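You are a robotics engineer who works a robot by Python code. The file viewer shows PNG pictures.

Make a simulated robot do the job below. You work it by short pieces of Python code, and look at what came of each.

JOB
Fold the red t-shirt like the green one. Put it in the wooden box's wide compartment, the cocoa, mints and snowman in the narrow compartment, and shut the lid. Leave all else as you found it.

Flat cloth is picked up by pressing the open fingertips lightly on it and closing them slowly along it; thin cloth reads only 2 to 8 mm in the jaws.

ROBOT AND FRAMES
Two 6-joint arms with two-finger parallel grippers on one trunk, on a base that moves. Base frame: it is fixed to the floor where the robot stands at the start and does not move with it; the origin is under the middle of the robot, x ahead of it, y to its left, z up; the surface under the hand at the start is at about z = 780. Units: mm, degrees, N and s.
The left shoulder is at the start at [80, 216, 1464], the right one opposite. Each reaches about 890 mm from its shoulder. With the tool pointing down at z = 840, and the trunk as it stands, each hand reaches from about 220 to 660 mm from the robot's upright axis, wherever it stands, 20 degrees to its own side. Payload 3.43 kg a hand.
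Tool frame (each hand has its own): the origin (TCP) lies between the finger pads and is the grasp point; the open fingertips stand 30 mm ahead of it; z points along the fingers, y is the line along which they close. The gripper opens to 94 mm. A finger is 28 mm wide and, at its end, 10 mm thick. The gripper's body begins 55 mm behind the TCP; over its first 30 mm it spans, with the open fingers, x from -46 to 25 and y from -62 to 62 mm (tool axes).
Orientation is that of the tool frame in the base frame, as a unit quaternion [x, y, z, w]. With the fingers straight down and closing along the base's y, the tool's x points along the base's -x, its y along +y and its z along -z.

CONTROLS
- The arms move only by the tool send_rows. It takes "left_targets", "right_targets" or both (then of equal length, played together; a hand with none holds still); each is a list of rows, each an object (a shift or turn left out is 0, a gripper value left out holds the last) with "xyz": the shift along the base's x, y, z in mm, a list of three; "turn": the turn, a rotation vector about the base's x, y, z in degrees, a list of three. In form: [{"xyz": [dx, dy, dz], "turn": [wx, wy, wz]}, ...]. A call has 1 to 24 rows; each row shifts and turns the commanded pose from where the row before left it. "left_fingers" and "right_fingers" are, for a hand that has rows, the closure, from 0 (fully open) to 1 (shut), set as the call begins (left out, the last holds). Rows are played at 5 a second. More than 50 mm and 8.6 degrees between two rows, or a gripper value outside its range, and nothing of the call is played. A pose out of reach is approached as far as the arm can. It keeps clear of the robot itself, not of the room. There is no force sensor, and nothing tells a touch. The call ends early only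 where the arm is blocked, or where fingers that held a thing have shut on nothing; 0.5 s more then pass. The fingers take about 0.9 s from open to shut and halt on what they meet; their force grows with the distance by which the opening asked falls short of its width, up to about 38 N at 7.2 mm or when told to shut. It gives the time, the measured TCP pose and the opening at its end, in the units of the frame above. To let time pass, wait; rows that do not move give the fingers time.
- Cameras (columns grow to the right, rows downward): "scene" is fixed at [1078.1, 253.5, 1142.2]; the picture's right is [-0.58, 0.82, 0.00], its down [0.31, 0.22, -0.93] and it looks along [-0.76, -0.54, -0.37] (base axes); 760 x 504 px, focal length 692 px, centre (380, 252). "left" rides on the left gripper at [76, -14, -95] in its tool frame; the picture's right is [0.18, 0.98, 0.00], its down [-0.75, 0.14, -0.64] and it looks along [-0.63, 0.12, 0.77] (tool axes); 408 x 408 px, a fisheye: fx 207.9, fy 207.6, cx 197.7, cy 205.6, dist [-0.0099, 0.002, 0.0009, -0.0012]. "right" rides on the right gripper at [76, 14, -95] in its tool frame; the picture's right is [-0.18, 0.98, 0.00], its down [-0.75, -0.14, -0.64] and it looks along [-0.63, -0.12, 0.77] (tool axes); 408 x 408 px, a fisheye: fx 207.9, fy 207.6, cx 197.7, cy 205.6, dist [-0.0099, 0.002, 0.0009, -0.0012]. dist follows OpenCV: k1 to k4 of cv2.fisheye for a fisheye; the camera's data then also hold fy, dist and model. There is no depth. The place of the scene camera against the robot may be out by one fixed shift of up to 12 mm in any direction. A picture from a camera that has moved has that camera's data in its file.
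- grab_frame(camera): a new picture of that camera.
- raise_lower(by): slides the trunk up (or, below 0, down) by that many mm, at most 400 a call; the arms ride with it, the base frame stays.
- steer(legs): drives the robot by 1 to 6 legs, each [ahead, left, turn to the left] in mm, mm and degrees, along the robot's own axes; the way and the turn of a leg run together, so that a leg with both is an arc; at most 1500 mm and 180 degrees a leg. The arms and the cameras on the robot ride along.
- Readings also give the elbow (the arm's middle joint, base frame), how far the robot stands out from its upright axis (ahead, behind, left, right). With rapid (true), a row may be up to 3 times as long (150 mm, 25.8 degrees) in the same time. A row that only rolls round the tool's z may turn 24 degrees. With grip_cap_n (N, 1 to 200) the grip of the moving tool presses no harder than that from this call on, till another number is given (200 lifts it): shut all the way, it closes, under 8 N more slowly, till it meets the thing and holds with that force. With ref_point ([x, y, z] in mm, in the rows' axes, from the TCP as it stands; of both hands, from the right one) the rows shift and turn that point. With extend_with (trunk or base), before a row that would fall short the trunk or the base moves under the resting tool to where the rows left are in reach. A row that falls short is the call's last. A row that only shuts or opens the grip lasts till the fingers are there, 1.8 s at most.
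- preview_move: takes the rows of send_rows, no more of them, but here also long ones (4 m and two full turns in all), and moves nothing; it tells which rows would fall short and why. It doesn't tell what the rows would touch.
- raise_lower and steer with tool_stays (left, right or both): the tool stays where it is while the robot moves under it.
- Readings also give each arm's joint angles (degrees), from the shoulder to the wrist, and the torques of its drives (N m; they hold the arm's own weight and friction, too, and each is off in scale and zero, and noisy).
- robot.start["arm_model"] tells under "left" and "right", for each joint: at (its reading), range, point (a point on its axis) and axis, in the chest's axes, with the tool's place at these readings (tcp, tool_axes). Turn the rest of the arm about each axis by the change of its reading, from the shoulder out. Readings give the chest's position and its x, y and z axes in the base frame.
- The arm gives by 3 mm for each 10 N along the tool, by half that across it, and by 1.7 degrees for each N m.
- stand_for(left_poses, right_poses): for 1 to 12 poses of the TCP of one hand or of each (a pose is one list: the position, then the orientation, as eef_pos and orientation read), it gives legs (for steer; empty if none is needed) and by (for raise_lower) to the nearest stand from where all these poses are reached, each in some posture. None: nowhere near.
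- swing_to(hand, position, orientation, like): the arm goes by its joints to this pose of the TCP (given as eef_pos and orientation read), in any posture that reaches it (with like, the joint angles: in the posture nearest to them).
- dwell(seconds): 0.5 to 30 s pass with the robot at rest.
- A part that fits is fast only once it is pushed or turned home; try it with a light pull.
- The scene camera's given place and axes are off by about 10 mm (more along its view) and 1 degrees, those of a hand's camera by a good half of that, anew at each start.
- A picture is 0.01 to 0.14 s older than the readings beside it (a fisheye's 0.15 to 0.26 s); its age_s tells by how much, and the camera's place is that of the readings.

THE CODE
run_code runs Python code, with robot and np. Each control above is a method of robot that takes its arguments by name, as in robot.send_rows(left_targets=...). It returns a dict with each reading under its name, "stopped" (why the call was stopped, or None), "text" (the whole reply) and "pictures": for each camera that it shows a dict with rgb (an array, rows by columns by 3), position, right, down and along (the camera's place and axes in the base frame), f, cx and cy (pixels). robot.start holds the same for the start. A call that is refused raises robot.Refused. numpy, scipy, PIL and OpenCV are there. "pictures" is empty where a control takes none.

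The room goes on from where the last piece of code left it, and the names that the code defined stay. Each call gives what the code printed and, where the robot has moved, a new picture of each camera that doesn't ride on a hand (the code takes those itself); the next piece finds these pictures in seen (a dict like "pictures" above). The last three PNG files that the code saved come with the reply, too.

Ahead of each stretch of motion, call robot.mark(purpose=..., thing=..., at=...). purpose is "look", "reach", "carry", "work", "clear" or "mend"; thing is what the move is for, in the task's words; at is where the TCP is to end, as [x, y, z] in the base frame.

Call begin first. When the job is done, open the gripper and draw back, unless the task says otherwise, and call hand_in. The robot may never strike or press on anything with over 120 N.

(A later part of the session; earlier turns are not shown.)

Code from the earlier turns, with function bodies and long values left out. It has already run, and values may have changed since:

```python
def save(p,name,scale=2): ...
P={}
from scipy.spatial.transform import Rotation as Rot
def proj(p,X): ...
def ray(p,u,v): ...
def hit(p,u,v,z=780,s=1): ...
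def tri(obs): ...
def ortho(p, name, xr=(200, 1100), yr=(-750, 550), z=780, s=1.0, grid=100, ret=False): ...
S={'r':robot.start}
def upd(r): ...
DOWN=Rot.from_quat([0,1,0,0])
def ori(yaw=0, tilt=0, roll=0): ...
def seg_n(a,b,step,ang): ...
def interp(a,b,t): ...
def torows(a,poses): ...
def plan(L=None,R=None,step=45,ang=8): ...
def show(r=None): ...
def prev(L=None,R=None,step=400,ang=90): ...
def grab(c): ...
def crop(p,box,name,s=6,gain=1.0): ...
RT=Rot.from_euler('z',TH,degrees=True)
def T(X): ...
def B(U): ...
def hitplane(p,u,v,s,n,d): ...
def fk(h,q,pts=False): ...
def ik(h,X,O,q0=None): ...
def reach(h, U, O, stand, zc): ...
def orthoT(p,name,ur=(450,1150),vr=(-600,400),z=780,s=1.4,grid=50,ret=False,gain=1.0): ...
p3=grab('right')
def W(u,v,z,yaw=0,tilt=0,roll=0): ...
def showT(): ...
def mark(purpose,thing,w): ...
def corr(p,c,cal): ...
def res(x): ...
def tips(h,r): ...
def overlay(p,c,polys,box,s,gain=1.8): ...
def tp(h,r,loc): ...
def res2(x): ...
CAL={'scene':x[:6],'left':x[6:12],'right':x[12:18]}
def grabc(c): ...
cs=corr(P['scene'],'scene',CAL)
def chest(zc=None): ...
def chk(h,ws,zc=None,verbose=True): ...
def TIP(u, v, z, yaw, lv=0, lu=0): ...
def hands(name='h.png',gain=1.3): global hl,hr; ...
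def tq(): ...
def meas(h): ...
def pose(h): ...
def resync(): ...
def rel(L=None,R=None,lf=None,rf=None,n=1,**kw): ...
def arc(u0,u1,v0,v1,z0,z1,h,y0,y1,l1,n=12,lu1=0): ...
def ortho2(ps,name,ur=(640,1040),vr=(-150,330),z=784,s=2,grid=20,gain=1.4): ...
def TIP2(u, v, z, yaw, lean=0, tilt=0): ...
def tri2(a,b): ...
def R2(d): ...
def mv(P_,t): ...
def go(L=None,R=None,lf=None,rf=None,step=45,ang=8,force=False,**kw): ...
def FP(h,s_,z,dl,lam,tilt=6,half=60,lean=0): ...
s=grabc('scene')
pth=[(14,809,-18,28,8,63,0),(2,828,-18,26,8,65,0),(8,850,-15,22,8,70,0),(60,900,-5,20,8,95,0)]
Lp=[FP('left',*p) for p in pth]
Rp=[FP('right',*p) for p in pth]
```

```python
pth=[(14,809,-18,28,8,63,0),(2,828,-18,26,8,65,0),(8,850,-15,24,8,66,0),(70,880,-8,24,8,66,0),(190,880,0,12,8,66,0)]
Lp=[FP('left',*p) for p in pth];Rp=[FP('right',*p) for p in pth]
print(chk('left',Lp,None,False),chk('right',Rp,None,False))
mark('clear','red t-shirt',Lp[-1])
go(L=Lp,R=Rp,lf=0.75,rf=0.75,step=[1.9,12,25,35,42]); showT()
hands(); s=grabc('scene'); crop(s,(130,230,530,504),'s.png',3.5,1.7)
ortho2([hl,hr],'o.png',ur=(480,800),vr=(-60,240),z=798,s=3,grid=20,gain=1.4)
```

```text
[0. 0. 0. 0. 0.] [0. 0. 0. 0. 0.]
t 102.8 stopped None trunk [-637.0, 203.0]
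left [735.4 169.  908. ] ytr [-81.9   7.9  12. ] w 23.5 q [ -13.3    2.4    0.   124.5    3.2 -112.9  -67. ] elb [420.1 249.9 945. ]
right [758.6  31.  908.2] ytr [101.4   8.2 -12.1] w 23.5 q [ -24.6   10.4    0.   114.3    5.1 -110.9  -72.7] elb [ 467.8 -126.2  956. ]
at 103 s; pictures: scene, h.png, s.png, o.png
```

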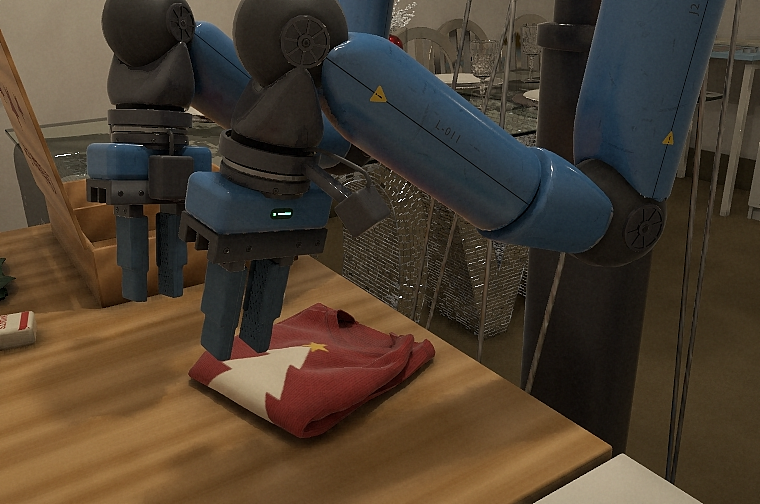

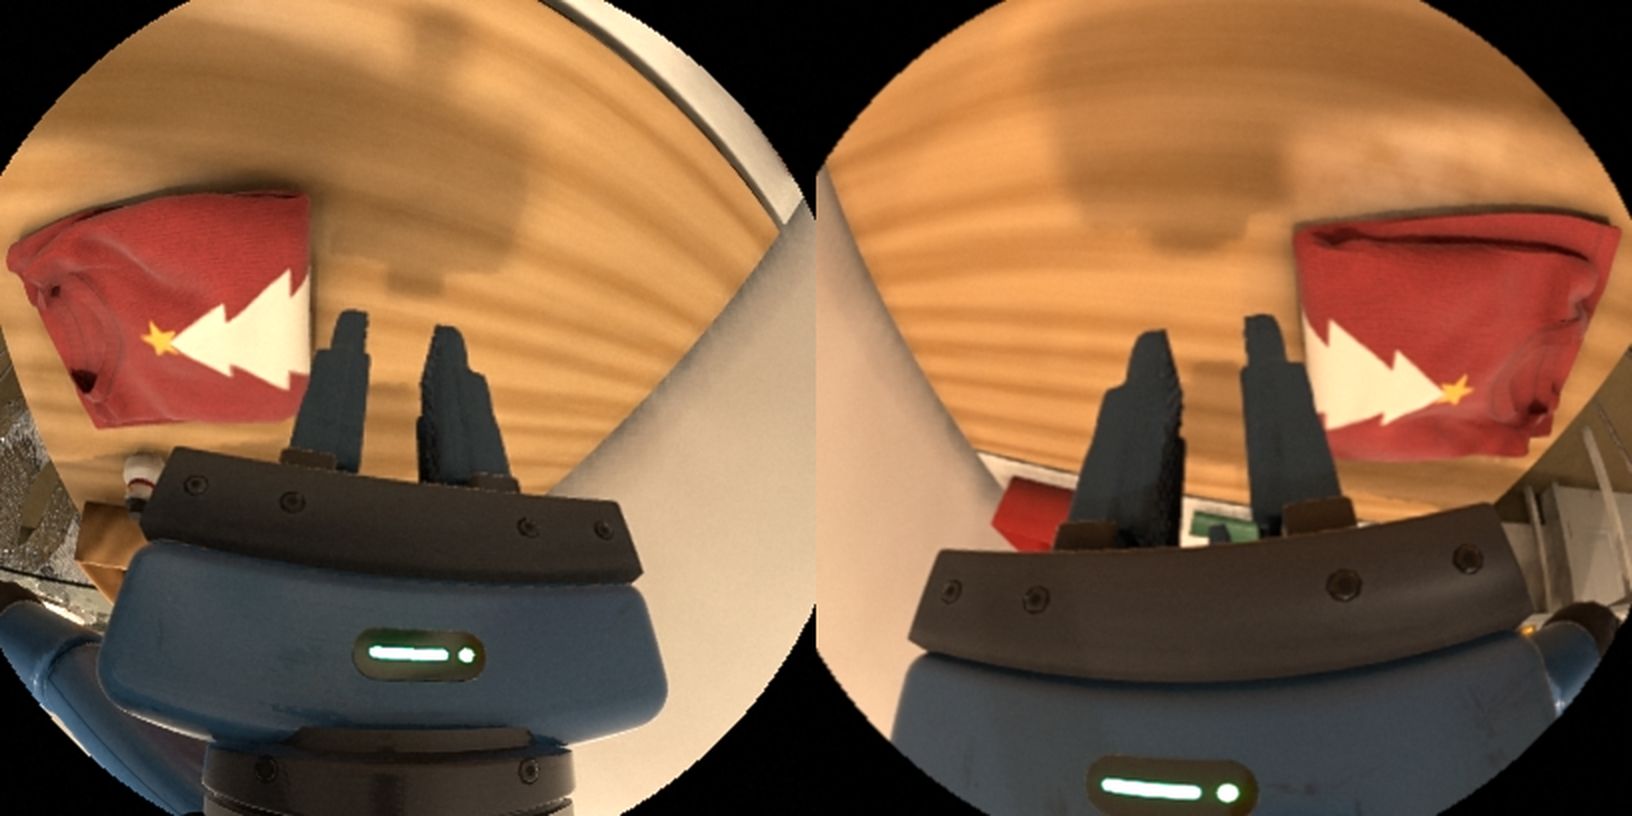

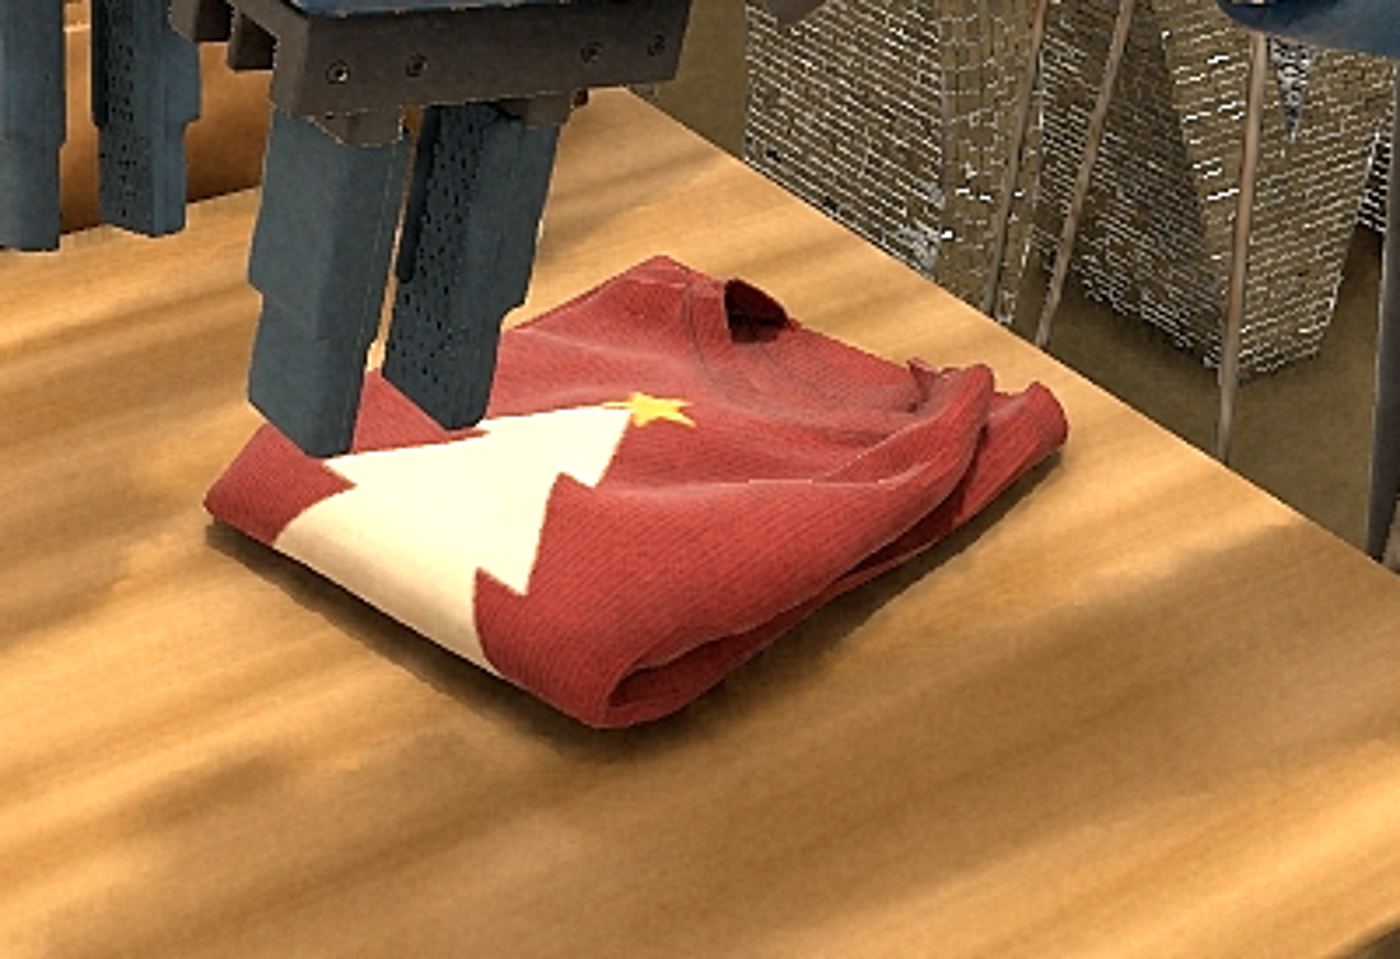

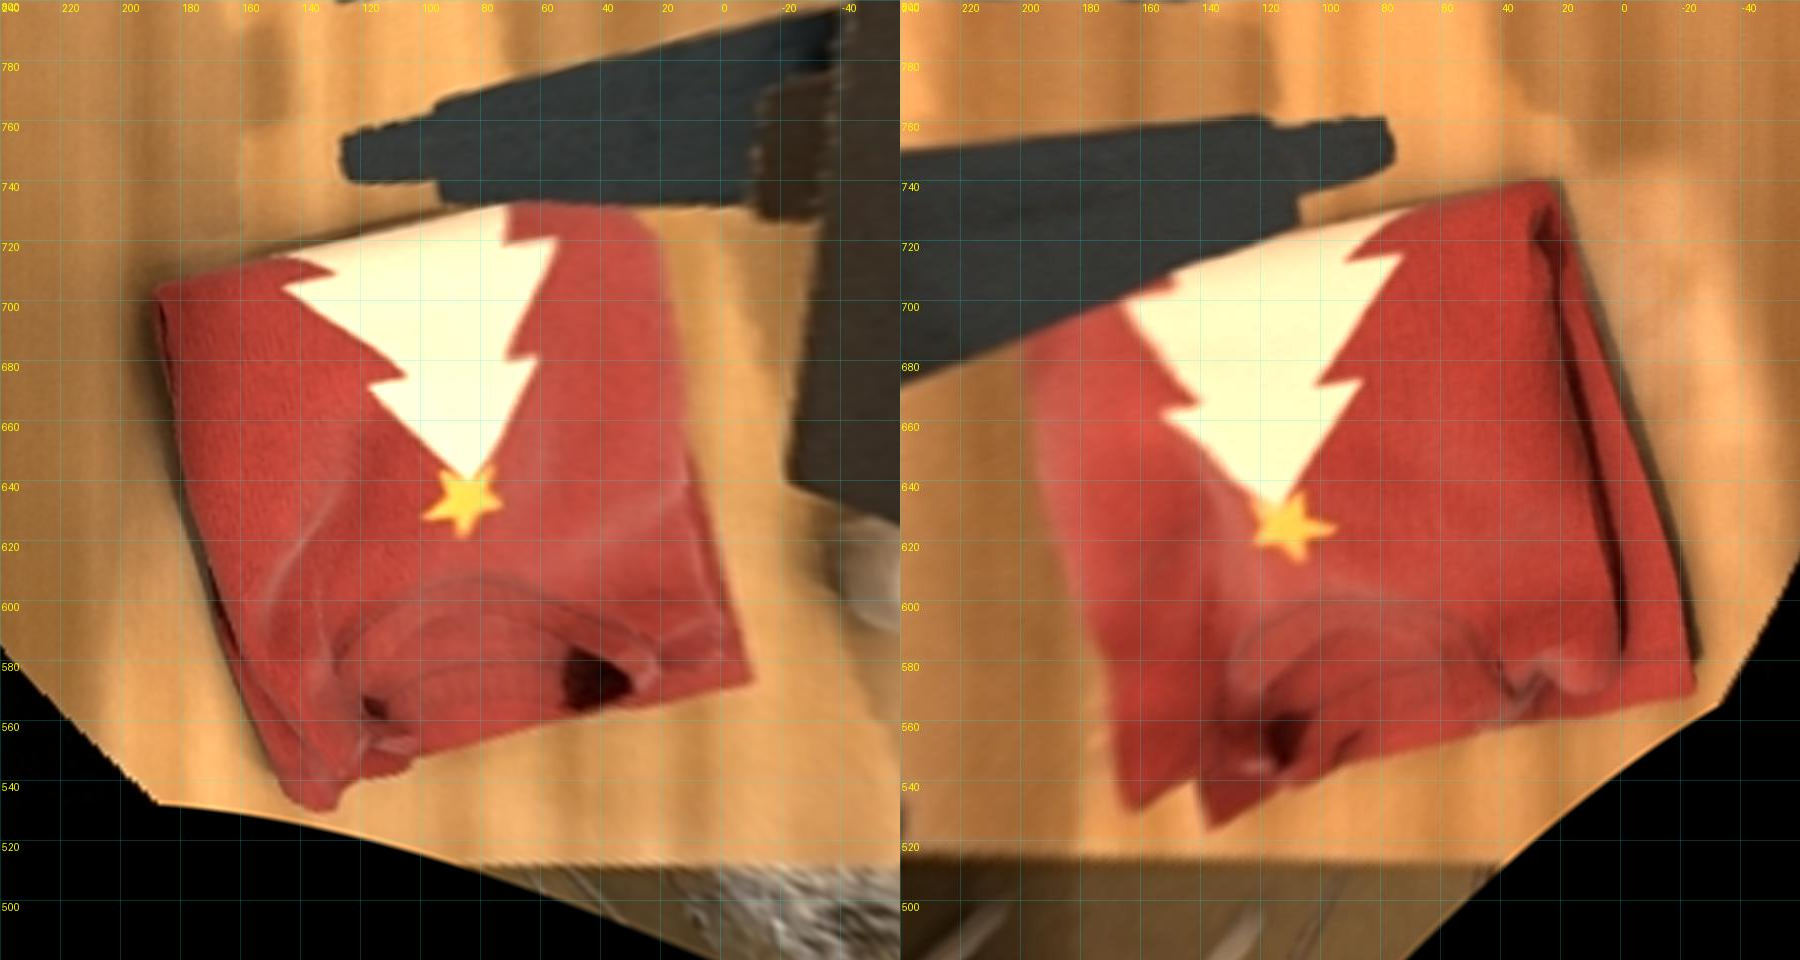

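```python
c0=corr(P['right'],'right',CAL);c3=corr(p3,'right',CAL)
ortho2([c0,c3],'o.png',ur=(470,830),vr=(-560,-150),z=852,s=2.3,grid=20,gain=1.5)
for nm,ob in [('star',[(hl,161,340,2),(hr,1456-816,391,2),(s,(130+655/3.5)*2,(230+409/3.5)*2,2)]),('tree L',[(hl,290,269,2),(hr,1327-816,431,2),(s,(130+526/3.5)*2,(230+596/3.5)*2,2)]),('foldL',[(hl,309,196,2),(s,(130+600/3.5)*2,(230+715/3.5)*2,2)]),('foldR',[(hr,1294-816,232,2),(s,(130+205/3.5)*2,(230+505/3.5)*2,2)])]:
    X,e=tri(ob);print(nm,T(X),e)
for nm,ob in [('div front top',[(c0,155,200,2.5),(cs,455,367,2)]),('div back top',[(c0,195,542,2.5),(c3,380,354,2.5)]),('floor BL',[(c0,487,541,2.5),(c3,740,297,2.5)]),('floor div back',[(c0,222,505,2.5),(c3,403,325,2.5)]),('floor div front',[(c0,212,200,2.5),(cs,461,431,2)]),('floor BR',[(c0,124,487,2.5),(c3,250,355,2.5)])]:
    X,e=tri(ob);print(nm,T(X),e)
print('glass edge',[T(hit(cs,*q,z=750,s=2)) for q in[(500,368),(1130,250)]],'letters',[T(hit(cs,*q,z=0,s=2)) for q in[(970,675),(1120,622)]])
```

```text
star [635.3  96.9 811.5] [2.5, 2.2, 1.0]
tree L [702.8 152.8 808.8] [1.5, 1.8, 1.5]
foldL [704.  187.7 793.9] [1.3, 1.3]
foldR [740.5  30.3 785.2] [0.9, 0.9]
div front top [ 508.  -411.4  835.3] [1.3, 1.3]
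div back top [ 751.3 -415.8  840.1] [0.2, 0.2]
floor BL [ 767.3 -194.3  772.6] [2.5, 2.5]
floor div back [ 752.3 -411.4  794.5] [0.4, 0.4]
floor div front [ 514.6 -401.   785.6] [3.5, 3.5]
floor BR [ 747.8 -512.5  796.3] [1.3, 1.3]
glass edge [array([ 359. , -661.1,  750. ]), array([-599.7, -671.5,  750. ])] letters [array([-545. , -888.7,    0. ]), array([-901.2, -875.5,    0. ])]
at 103 s; pictures: o.png
```

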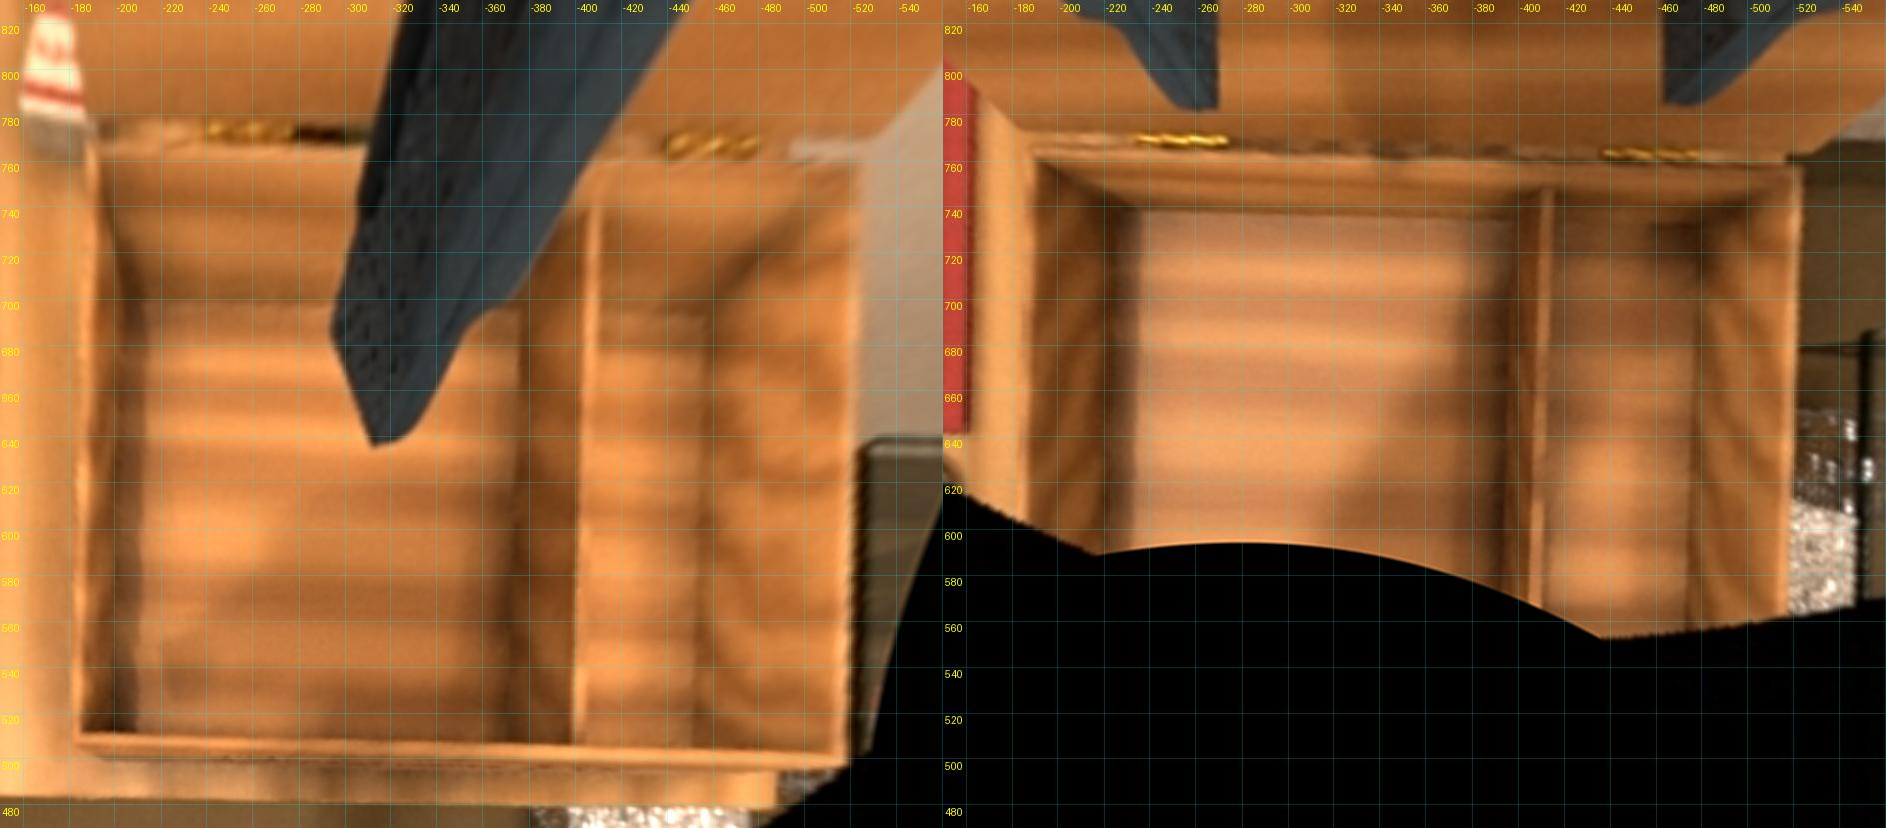

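```python
def PP(h,cu_,cv_,z,phi,lam,half=52,tilt=8,lean=0,dl=0):
    sg=1 if h=='left' else -1
    b=np.array([-np.sin(np.radians(phi)),np.cos(np.radians(phi))]); p=np.array([cu_,cv_])+b*half*sg
    O=RT*Rot.from_euler('z',phi,degrees=True)*Rot.from_euler('y',-lam,degrees=True)*Rot.from_euler('z',sg*(-90+dl),degrees=True)*Rot.from_euler('y',-tilt,degrees=True)*Rot.from_euler('x',-sg*lean,degrees=True)*DOWN
    return (B([p[0],p[1],z])-O.apply([0,0,30]),O)
def chk2(h,ws,u0,v0,zc,verbose=False):
    c=B([u0,v0,zc]); A=np.array(S['r']['chest axes']).T; q=S['r'][h+'_joint angles']; out=[]
    for X,O in ws:
        q,e=ik(h,A.T@(X-c),Rot.from_matrix(A.T)*O,q); pts=fk(h,q,True)[2]; out.append(round(e))
        if verbose: print(h,T(X),'q',q,'err',round(e,1),'elb',T(A@pts[3]+c),'wr',T(A@pts[5]+c))
    return out
seq=[(600,-300,1040,-1.6,15),(550,-300,1030,-1.6,15),(545,-300,965,-1.6,10),(625,-300,885,-1.6,5),(700,-300,812,-1.6,8)]
for u0,v0 in [(292,-100),(250,-120),(230,-150),(200,-150)]:
  for zc in (1505,1460):
    print(u0,v0,zc,[chk2(h,[PP(h,*p) for p in seq],u0,v0,zc) for h in('left','right')])
for h in('left','right'): chk2(h,[PP(h,*p) for p in seq],250,-150,1480,True)
```

```text
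292 -100 1505 [[0, 0, 0, 0, 0], [0, 0, 0, 0, 0]]
292 -100 1460 [[0, 0, 0, 0, 0], [4, 21, 0, 0, 0]]
250 -120 1505 [[0, 0, 0, 0, 0], [0, 0, 0, 0, 0]]
250 -120 1460 [[0, 0, 0, 0, 0], [0, 5, 0, 0, 0]]
230 -150 1505 [[0, 0, 0, 0, 0], [0, 0, 0, 0, 0]]
230 -150 1460 [[0, 0, 0, 0, 0], [0, 0, 0, 0, 0]]
200 -150 1505 [[0, 0, 0, 0, 0], [0, 0, 0, 0, 0]]
200 -150 1460 [[0, 0, 0, 0, 0], [0, 0, 0, 0, 0]]
left [ 593.9 -243.6 1068.7] q [ -53.3    4.8    0.   118.3   -6.6 -107.3  -43.1] err 0.0 elb [ 367.9   13.4 1122.2] wr [ 542.2 -213.6 1264.8]
left [ 543.9 -243.6 1058.7] q [ -60.3   -0.1    0.   122.1   -8.6 -107.   -36.8] err 0.0 elb [ 345.5   35.2 1117.7] wr [ 492.2 -213.6 1254.8]
left [ 541.4 -243.7  994.3] q [-58.1  -2.1   0.  112.8  -3.7 -98.4 -35.9] err 0.0 elb [ 339.6   47.  1116.7] wr [ 507.  -214.1 1194.2]
left [ 624.  -243.8  914.6] q [-45.9   6.5   0.   88.8   2.4 -86.2 -46.8] err 0.0 elb [ 381.6   11.8 1124.3] wr [ 607.1 -214.7 1116.8]
left [ 697.4 -243.7  841.4] q [-40.1  16.9   0.   61.2   1.6 -66.9 -53.3] err 0.0 elb [ 435.6  -22.2 1144.2] wr [ 670.  -214.3 1042.5]
right [ 590.7 -355.9 1068.7] q [   6.   -18.9    0.   141.4    9.4 -107.8  -90.6] err 0.0 elb [ 250.8 -356.9 1125.3] wr [ 537.4 -382.9 1264.8]
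right [ 540.7 -355.9 1058.7] q [   7.7  -29.3    0.   145.8    9.5 -102.2  -93.1] err 0.0 elb [ 188.9 -347.1 1146. ] wr [ 487.4 -382.9 1254.8]
right [ 538.3 -356.   994.3] q [  7.3 -29.4   0.  134.7   8.9 -95.9 -93.9] err 0.0 elb [ 188.1 -348.  1146.3] wr [ 502.2 -383.5 1194.2]
right [ 620.8 -356.1  914.6] q [  5.  -13.7   0.  109.8   8.2 -91.6 -92.4] err 0.0 elb [ 283.4 -360.8 1119.3] wr [ 602.3 -384.  1116.8]
right [ 694.3 -356.   841.4] q [  4.1  -2.4   0.   85.6   8.5 -75.6 -93.9] err 0.0 elb [ 354.7 -365.6 1116.6] wr [ 665.2 -383.7 1042.5]
at 103 s; pictures: none, as the robot has not moved
```

```python
def PB(*a,**k): return [PP('left',*a,**k)],[PP('right',*a,**k)]
def both(seq,**k): return dict(L=[PP('left',*p,**k) for p in seq],R=[PP('right',*p,**k) for p in seq])
seq=[(712,104,835,12.6,3),(703.5,101.9,808,12.6,-7),(703.5,101.9,789,12.6,-9)]
W_=both(seq,half=54)
print(chk('left',W_['L']),chk('right',W_['R']))
mark('reach','red t-shirt',W_['L'][-1])
go(**W_,lf=0.47,rf=0.47,step=[25,14,7]); showT(); tq()
hands(); s=grabc('scene'); crop(s,(130,230,530,504),'s.png',3.5,1.7)
```

```text
left [697.8 160.4 864.7] q [ -14.3   -1.6    0.   121.1    6.4 -113.2  -61.2] err 0.0 elb [395.  255.  942.8] wr [ 681.2  186.1 1067.4]
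left [694.3 159.5 837.5] q [ -12.1    0.6    0.   112.8   11.3 -115.   -60.9] err 4.8 elb [408.5 253.4 944.1] wr [ 708.7  193.5 1036.4]
left [695.3 159.7 818.3] q [ -11.6    1.6    0.   108.5   12.  -114.6  -61.4] err 0.0 elb [414.6 252.6 944.8] wr [ 720.1  194.6 1018.8]
right [723.2  46.9 864.7] q [ -27.6    8.9    0.   108.5    7.4 -112.2  -71.2] err 0.0 elb [ 456.2 -125.7  953.8] wr [ 718.9   16.8 1067.4]
right [719.7  45.9 837.5] q [ -26.4   12.     0.    98.9   10.6 -115.   -70.7] err 1.3 elb [ 473.9 -118.8  959.4] wr [ 749.3   23.1 1038.3]
right [720.7  46.1 818.3] q [ -26.2   12.7    0.    94.4   10.9 -113.5  -71.2] err 0.0 elb [ 477.7 -117.4  960.7] wr [ 757.8   25.3 1018.9]
[0. 5. 0.] [0. 1. 0.]
Traceback (most recent call last):
  File "code62", line 8, in <module>
    go(**W_,lf=0.47,rf=0.47,step=[25,14,7]); showT(); tq()
    ~~^^^^^^^^^^^^^^^^^^^^^^^^^^^^^^^^^^^^^
  File "code50", line 9, in go
    if e.max()>1: raise RuntimeError(f'{h} out of reach {e}')
                  ^^^^^^^^^^^^^^^^^^^^^^^^^^^^^^^^^^^^^^^^^^^
RuntimeError: left out of reach [0. 0. 0. 5. 2. 0.]
at 103 s; pictures: none, as the robot has not moved
```

```python
upd(robot.raise_lower(by=60,tool_stays='both')); resync()
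seq=[(712,104,835,12.6,1),(703.5,101.9,808,12.6,-9),(703.5,101.9,789.5,12.6,-11)]
W_=both(seq,half=54)
go(**W_,lf=0.47,rf=0.47,step=[25,14,7]); showT(); tq()
print([T(meas(h)[0]+meas(h)[1].apply([0,0,30])) for h in('left','right')])
hands(); s=grabc('scene'); crop(s,(130,230,530,504),'s.png',3.5,1.7)
```

```text
t 106.9 stopped None trunk [-697.0, 143.0]
left [695.6 159.8 820.4] ytr [-75.8   7.8 -11.3] w 49.6 q [ -11.1    1.3    0.    98.7   12.2 -106.8  -63.4] elb [ 413.6  252.9 1001. ]
right [721.1  46.5 820. ] ytr [101.1   7.4  11.1] w 50.3 q [ -26.2   13.     0.    84.    10.4 -105.5  -72.8] elb [ 480.1 -116.2 1018. ]
{'left': [0.74, 5.98, 0.28, 5.92, 0.25, -0.2, -0.02], 'right': [-0.28, 11.46, 0.56, 7.23, 0.07, -0.13, -0.2]}
[array([690.9, 154.5, 791.3]), array([714.7,  49.1, 790.8])]
at 107 s; pictures: scene, h.png, s.png
```

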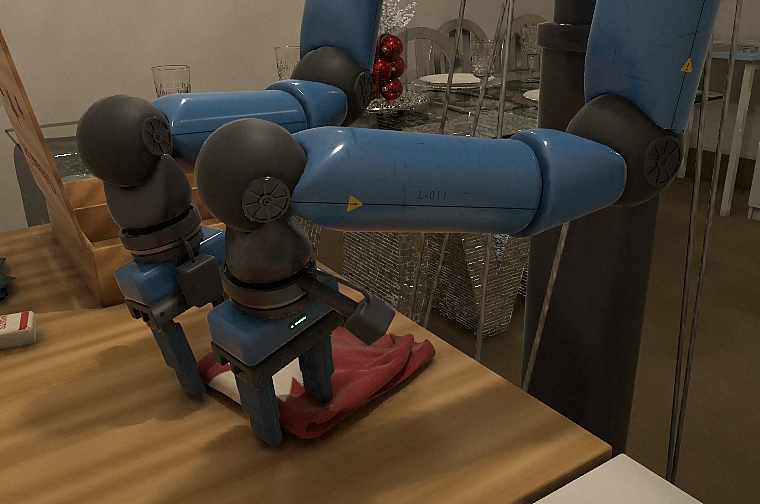

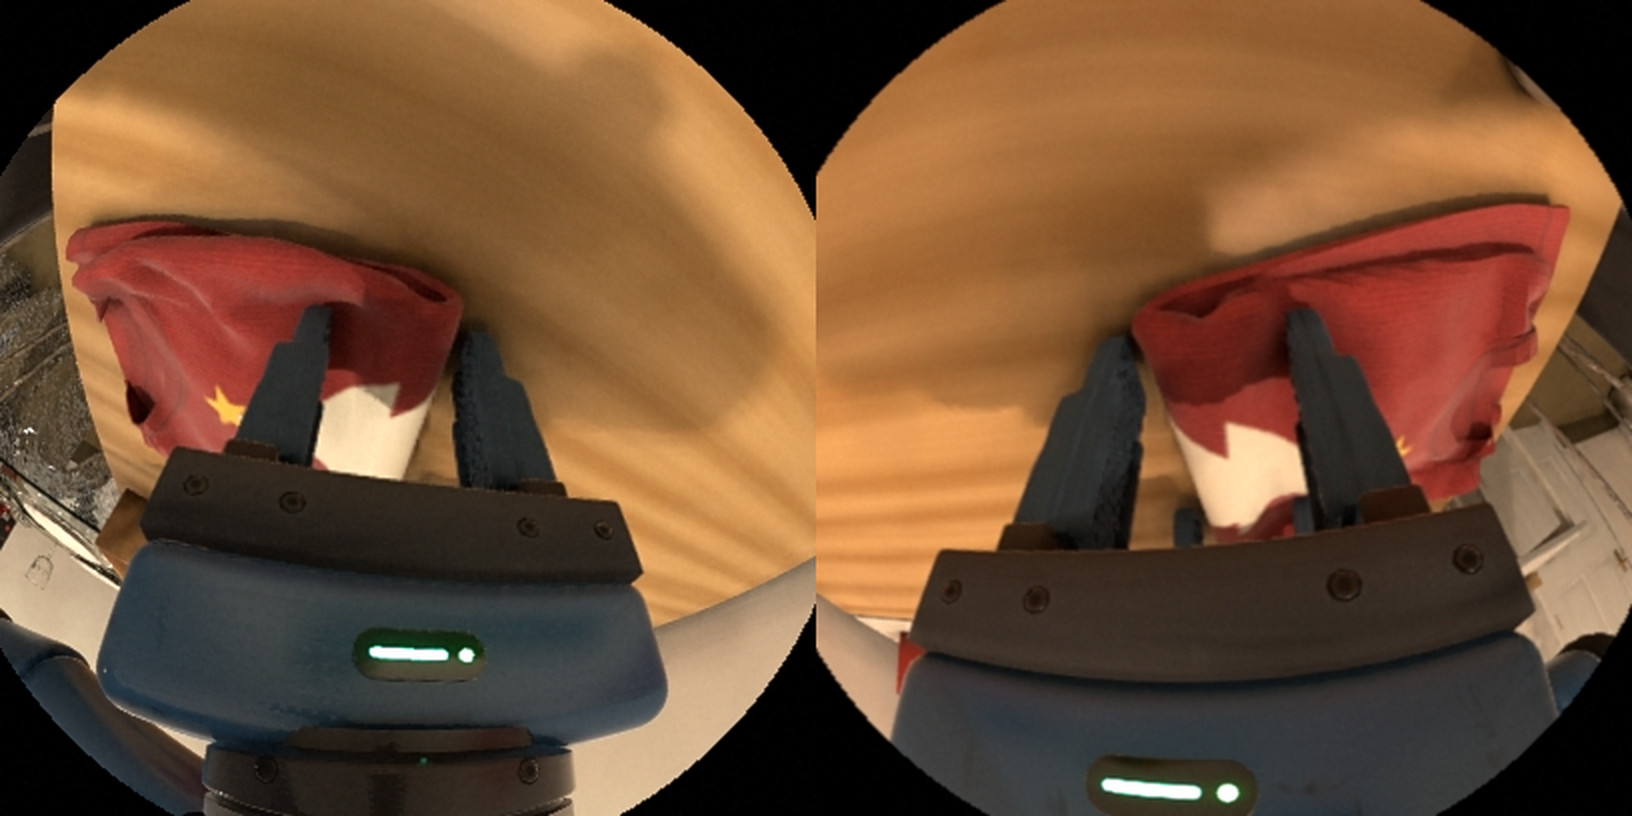

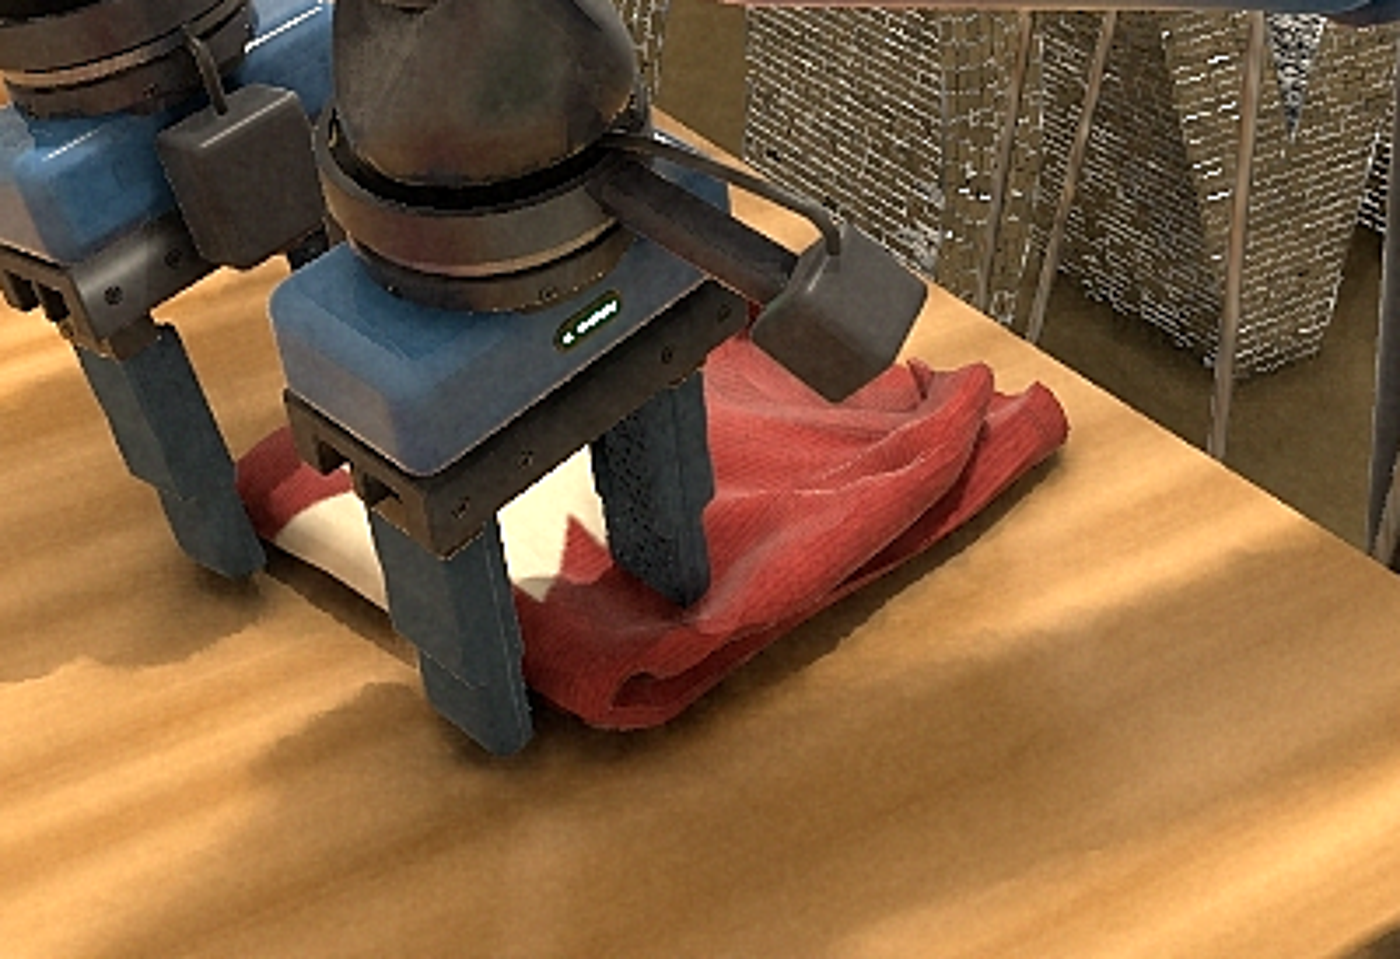

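```python
n_=np.array([-.976,-.218,0])
rel(n_*6+[0,0,.4],n_*6+[0,0,.4],0.62,0.62); rel(n_*6+[0,0,.5],n_*6+[0,0,.5],0.76,0.76); rel(n_*4+[0,0,.6],n_*4+[0,0,.6],1.0,1.0,n=2); showT(); tq()
hands(); s=grabc('scene'); crop(s,(130,230,530,504),'s.png',3.5,1.7)
```

```text
t 110.1 stopped None trunk [-697.0, 143.0]
left [680.2 156.4 822.2] ytr [-75.7   7.9 -11.2] w 7.1 q [ -12.1   -0.9    0.   101.5   12.4 -107.1  -62.2] elb [ 399.9  255.2 1000. ]
right [704.9  42.7 822.2] ytr [101.1   7.5  11.1] w 8.5 q [ -26.7   10.4    0.    87.9   10.7 -106.7  -72. ] elb [ 465.5 -122.8 1013. ]
{'left': [0.19, 4.88, 0.04, 5.33, 0.12, -0.32, 0.04], 'right': [0.56, 10.44, 0.85, 6.69, -0.07, -0.09, -0.16]}
at 110 s; pictures: scene, h.png, s.png
```

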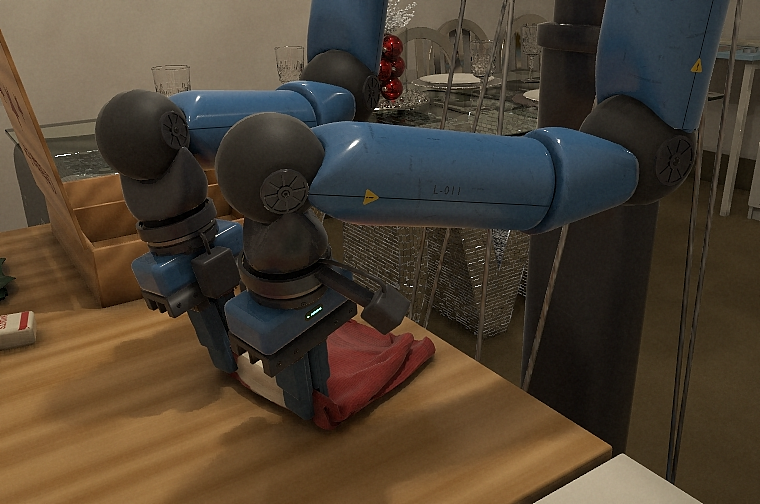

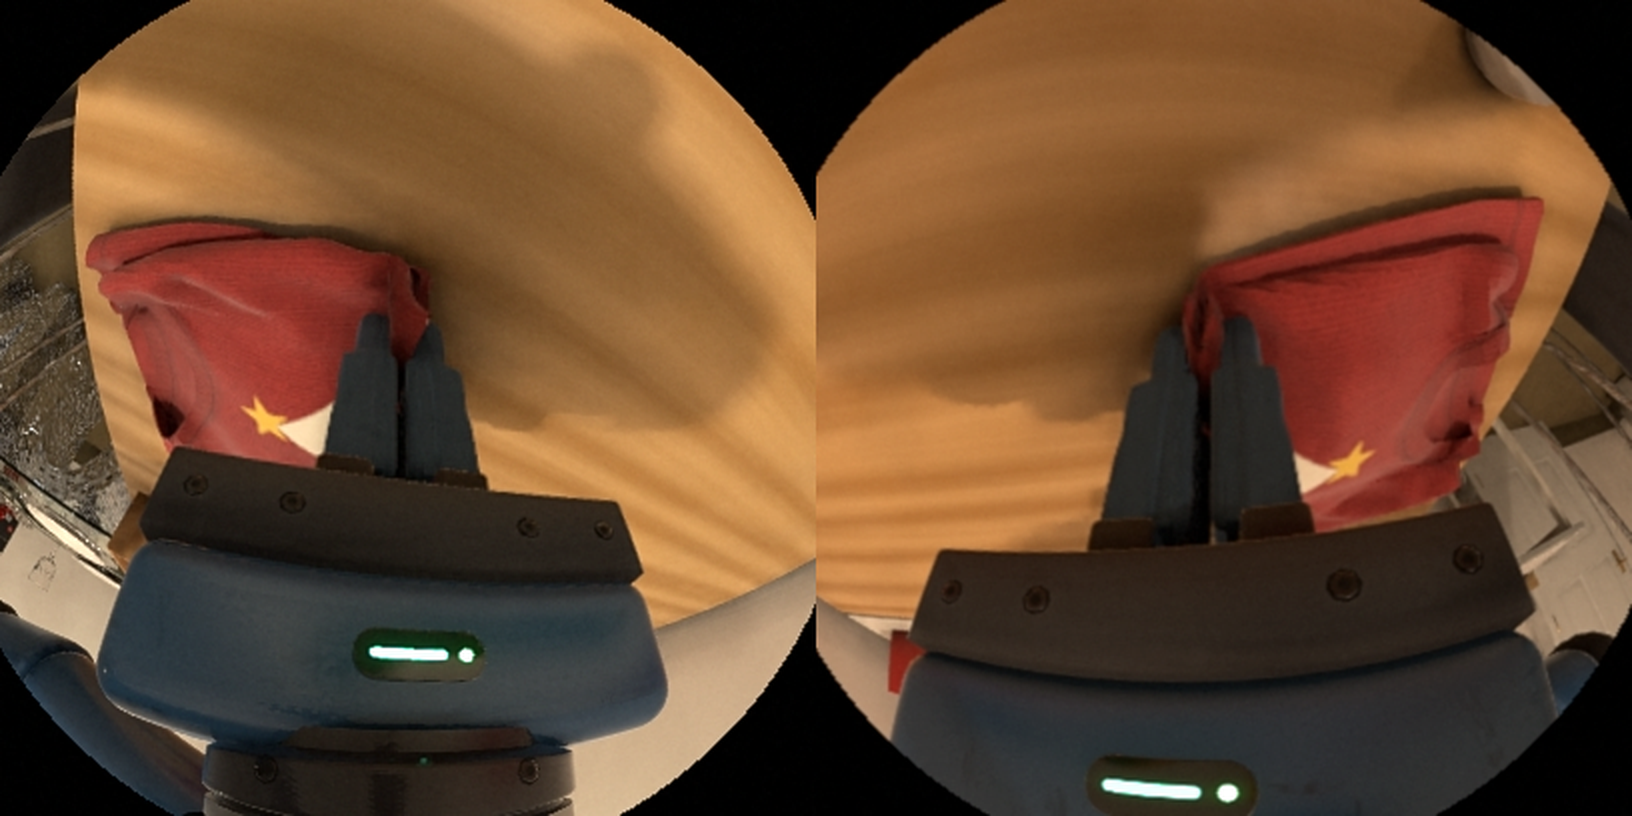

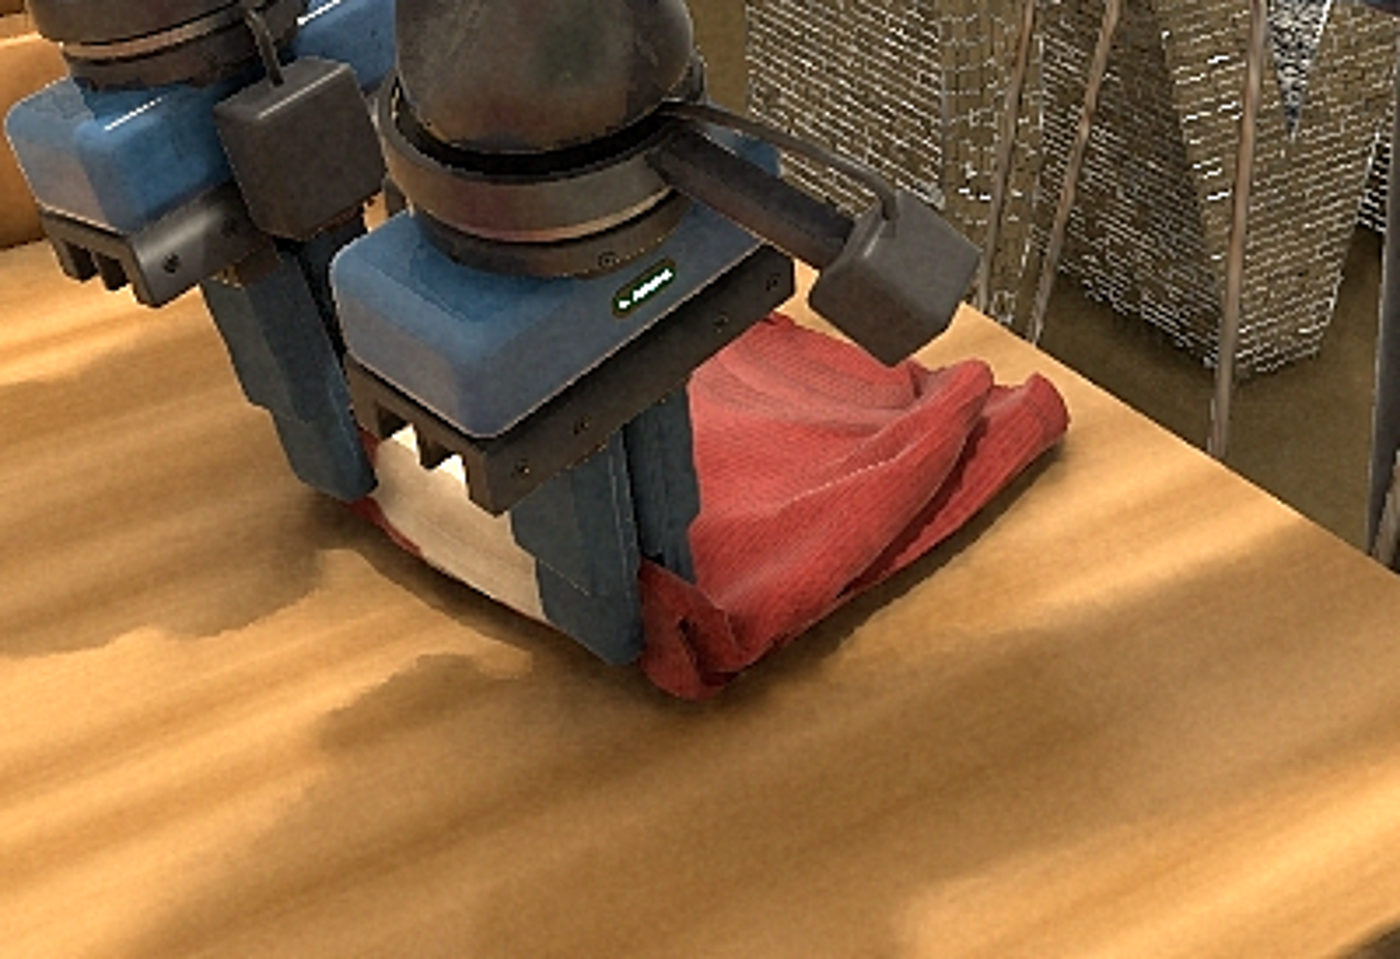

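```python
crop(s,(290,370,380,445),'a.png',14,2.4); crop(hl,(170,110,240,190),'b.png',13,2.4); crop(hr,(160,115,230,195),'c.png',13,2.4)
```

```text
at 110 s; pictures: a.png, b.png, c.png
```

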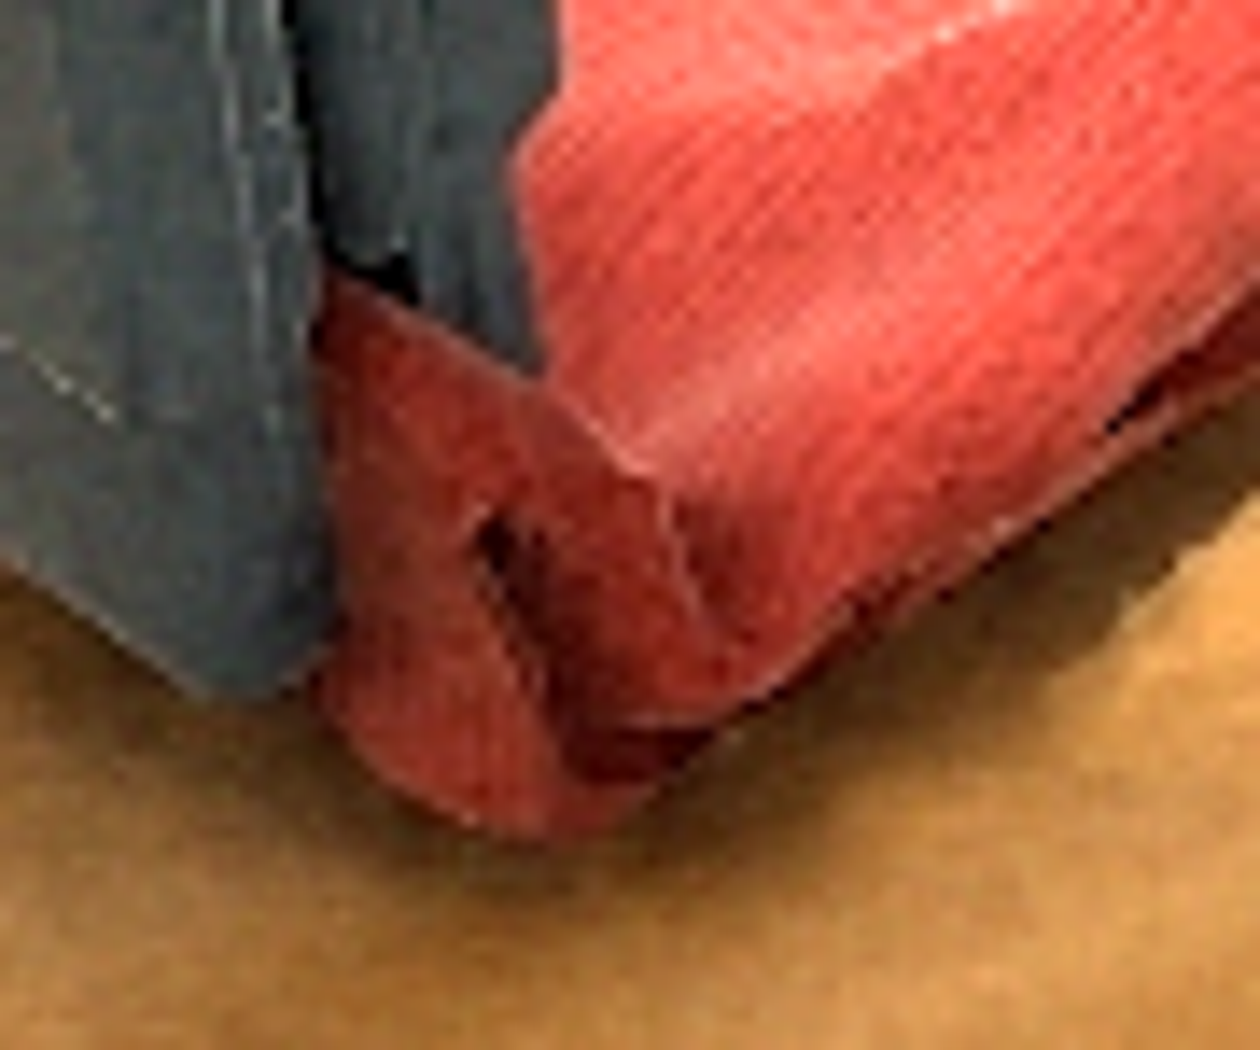

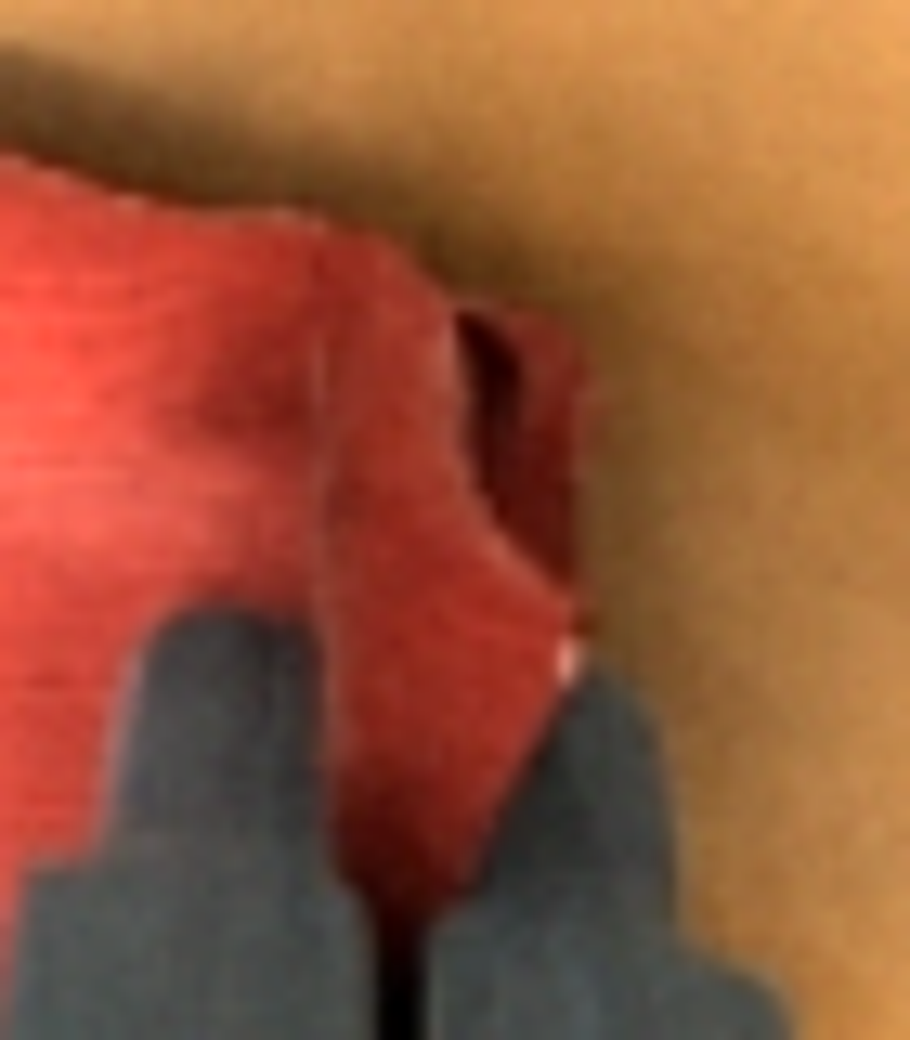

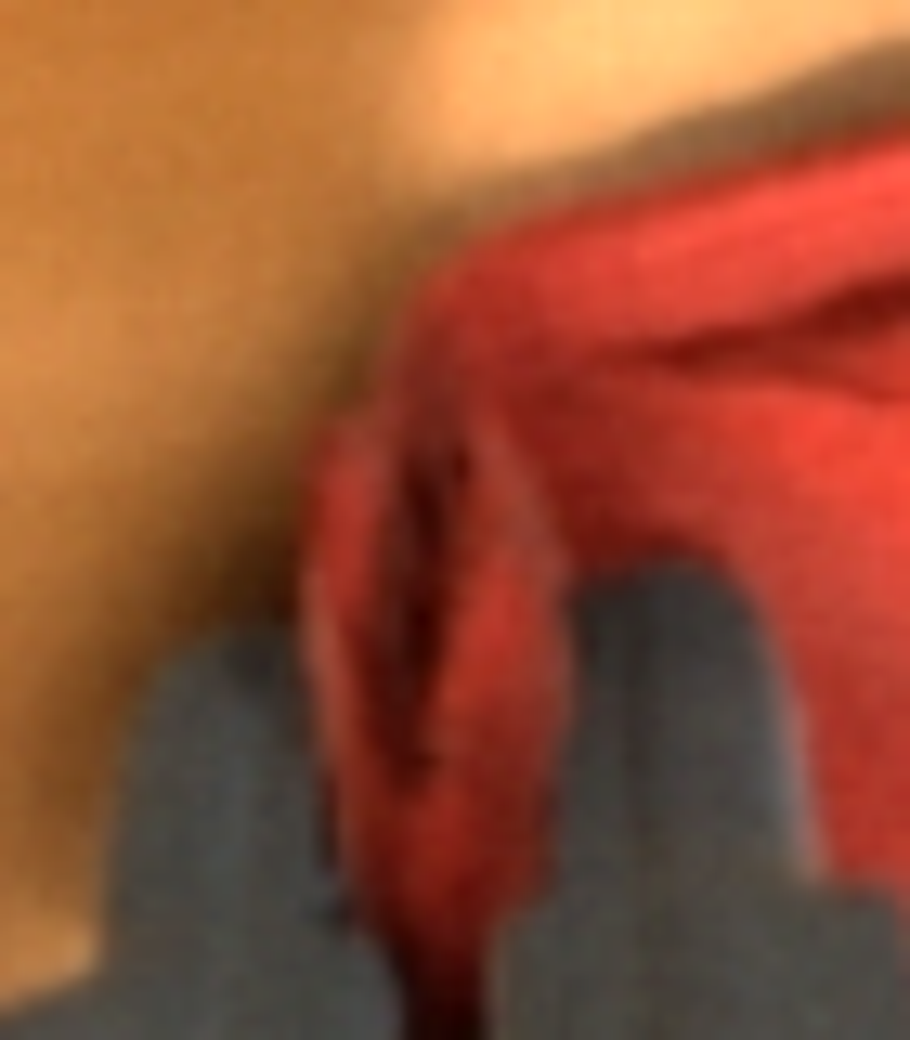

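```python
seq=[(684,97.5,812,12.6,-8),(668,94,855,11,2),(650,90,902,9,12)]
W_=both(seq,half=54.5)
print(chk('left',W_['L'],None,False),chk('right',W_['R'],None,False))
mark('carry','red t-shirt',PP('right',700,-300,812,-1.6,8))
go(**W_,step=[12,20,20]); showT()
s=grabc('scene'); crop(s,(130,130,530,504),'a.png',3,1.7)
upd(robot.raise_lower(by=140)); resync(); showT()
hands(); s=grabc('scene'); crop(s,(130,30,530,404),'s.png',3,1.7)
```

```text
[0. 0. 0.] [0. 0. 0.]
t 112.3 stopped None trunk [-697.0, 143.0]
left [634.1 147.1 933. ] ytr [-82.5   8.   11.6] w 6.8 q [ -23.4  -14.2    0.   134.8    1.  -106.5  -58.7] elb [ 319.6  281.8 1002. ]
right [651.7  30.4 932.7] ytr [100.8   7.6 -12.3] w 8.2 q [ -34.    -5.7    0.   127.     1.9 -107.   -64.3] elb [ 375.1 -169.4  998. ]
t 114.6 stopped None trunk [-837.0, 3.0]
left [ 634.1  146.9 1071.8] ytr [-82.5   8.   11.5] w 6.8 q [ -23.5  -14.5    0.   134.2    1.  -105.8  -58.6] elb [ 318.3  282.3 1145. ]
right [ 652.5   30.6 1071.8] ytr [100.8   7.6 -12.1] w 8.2 q [ -33.9   -5.9    0.   126.4    1.9 -106.4  -64.4] elb [ 375.4 -170.3 1141. ]
at 115 s; pictures: scene, a.png, h.png, s.png
```

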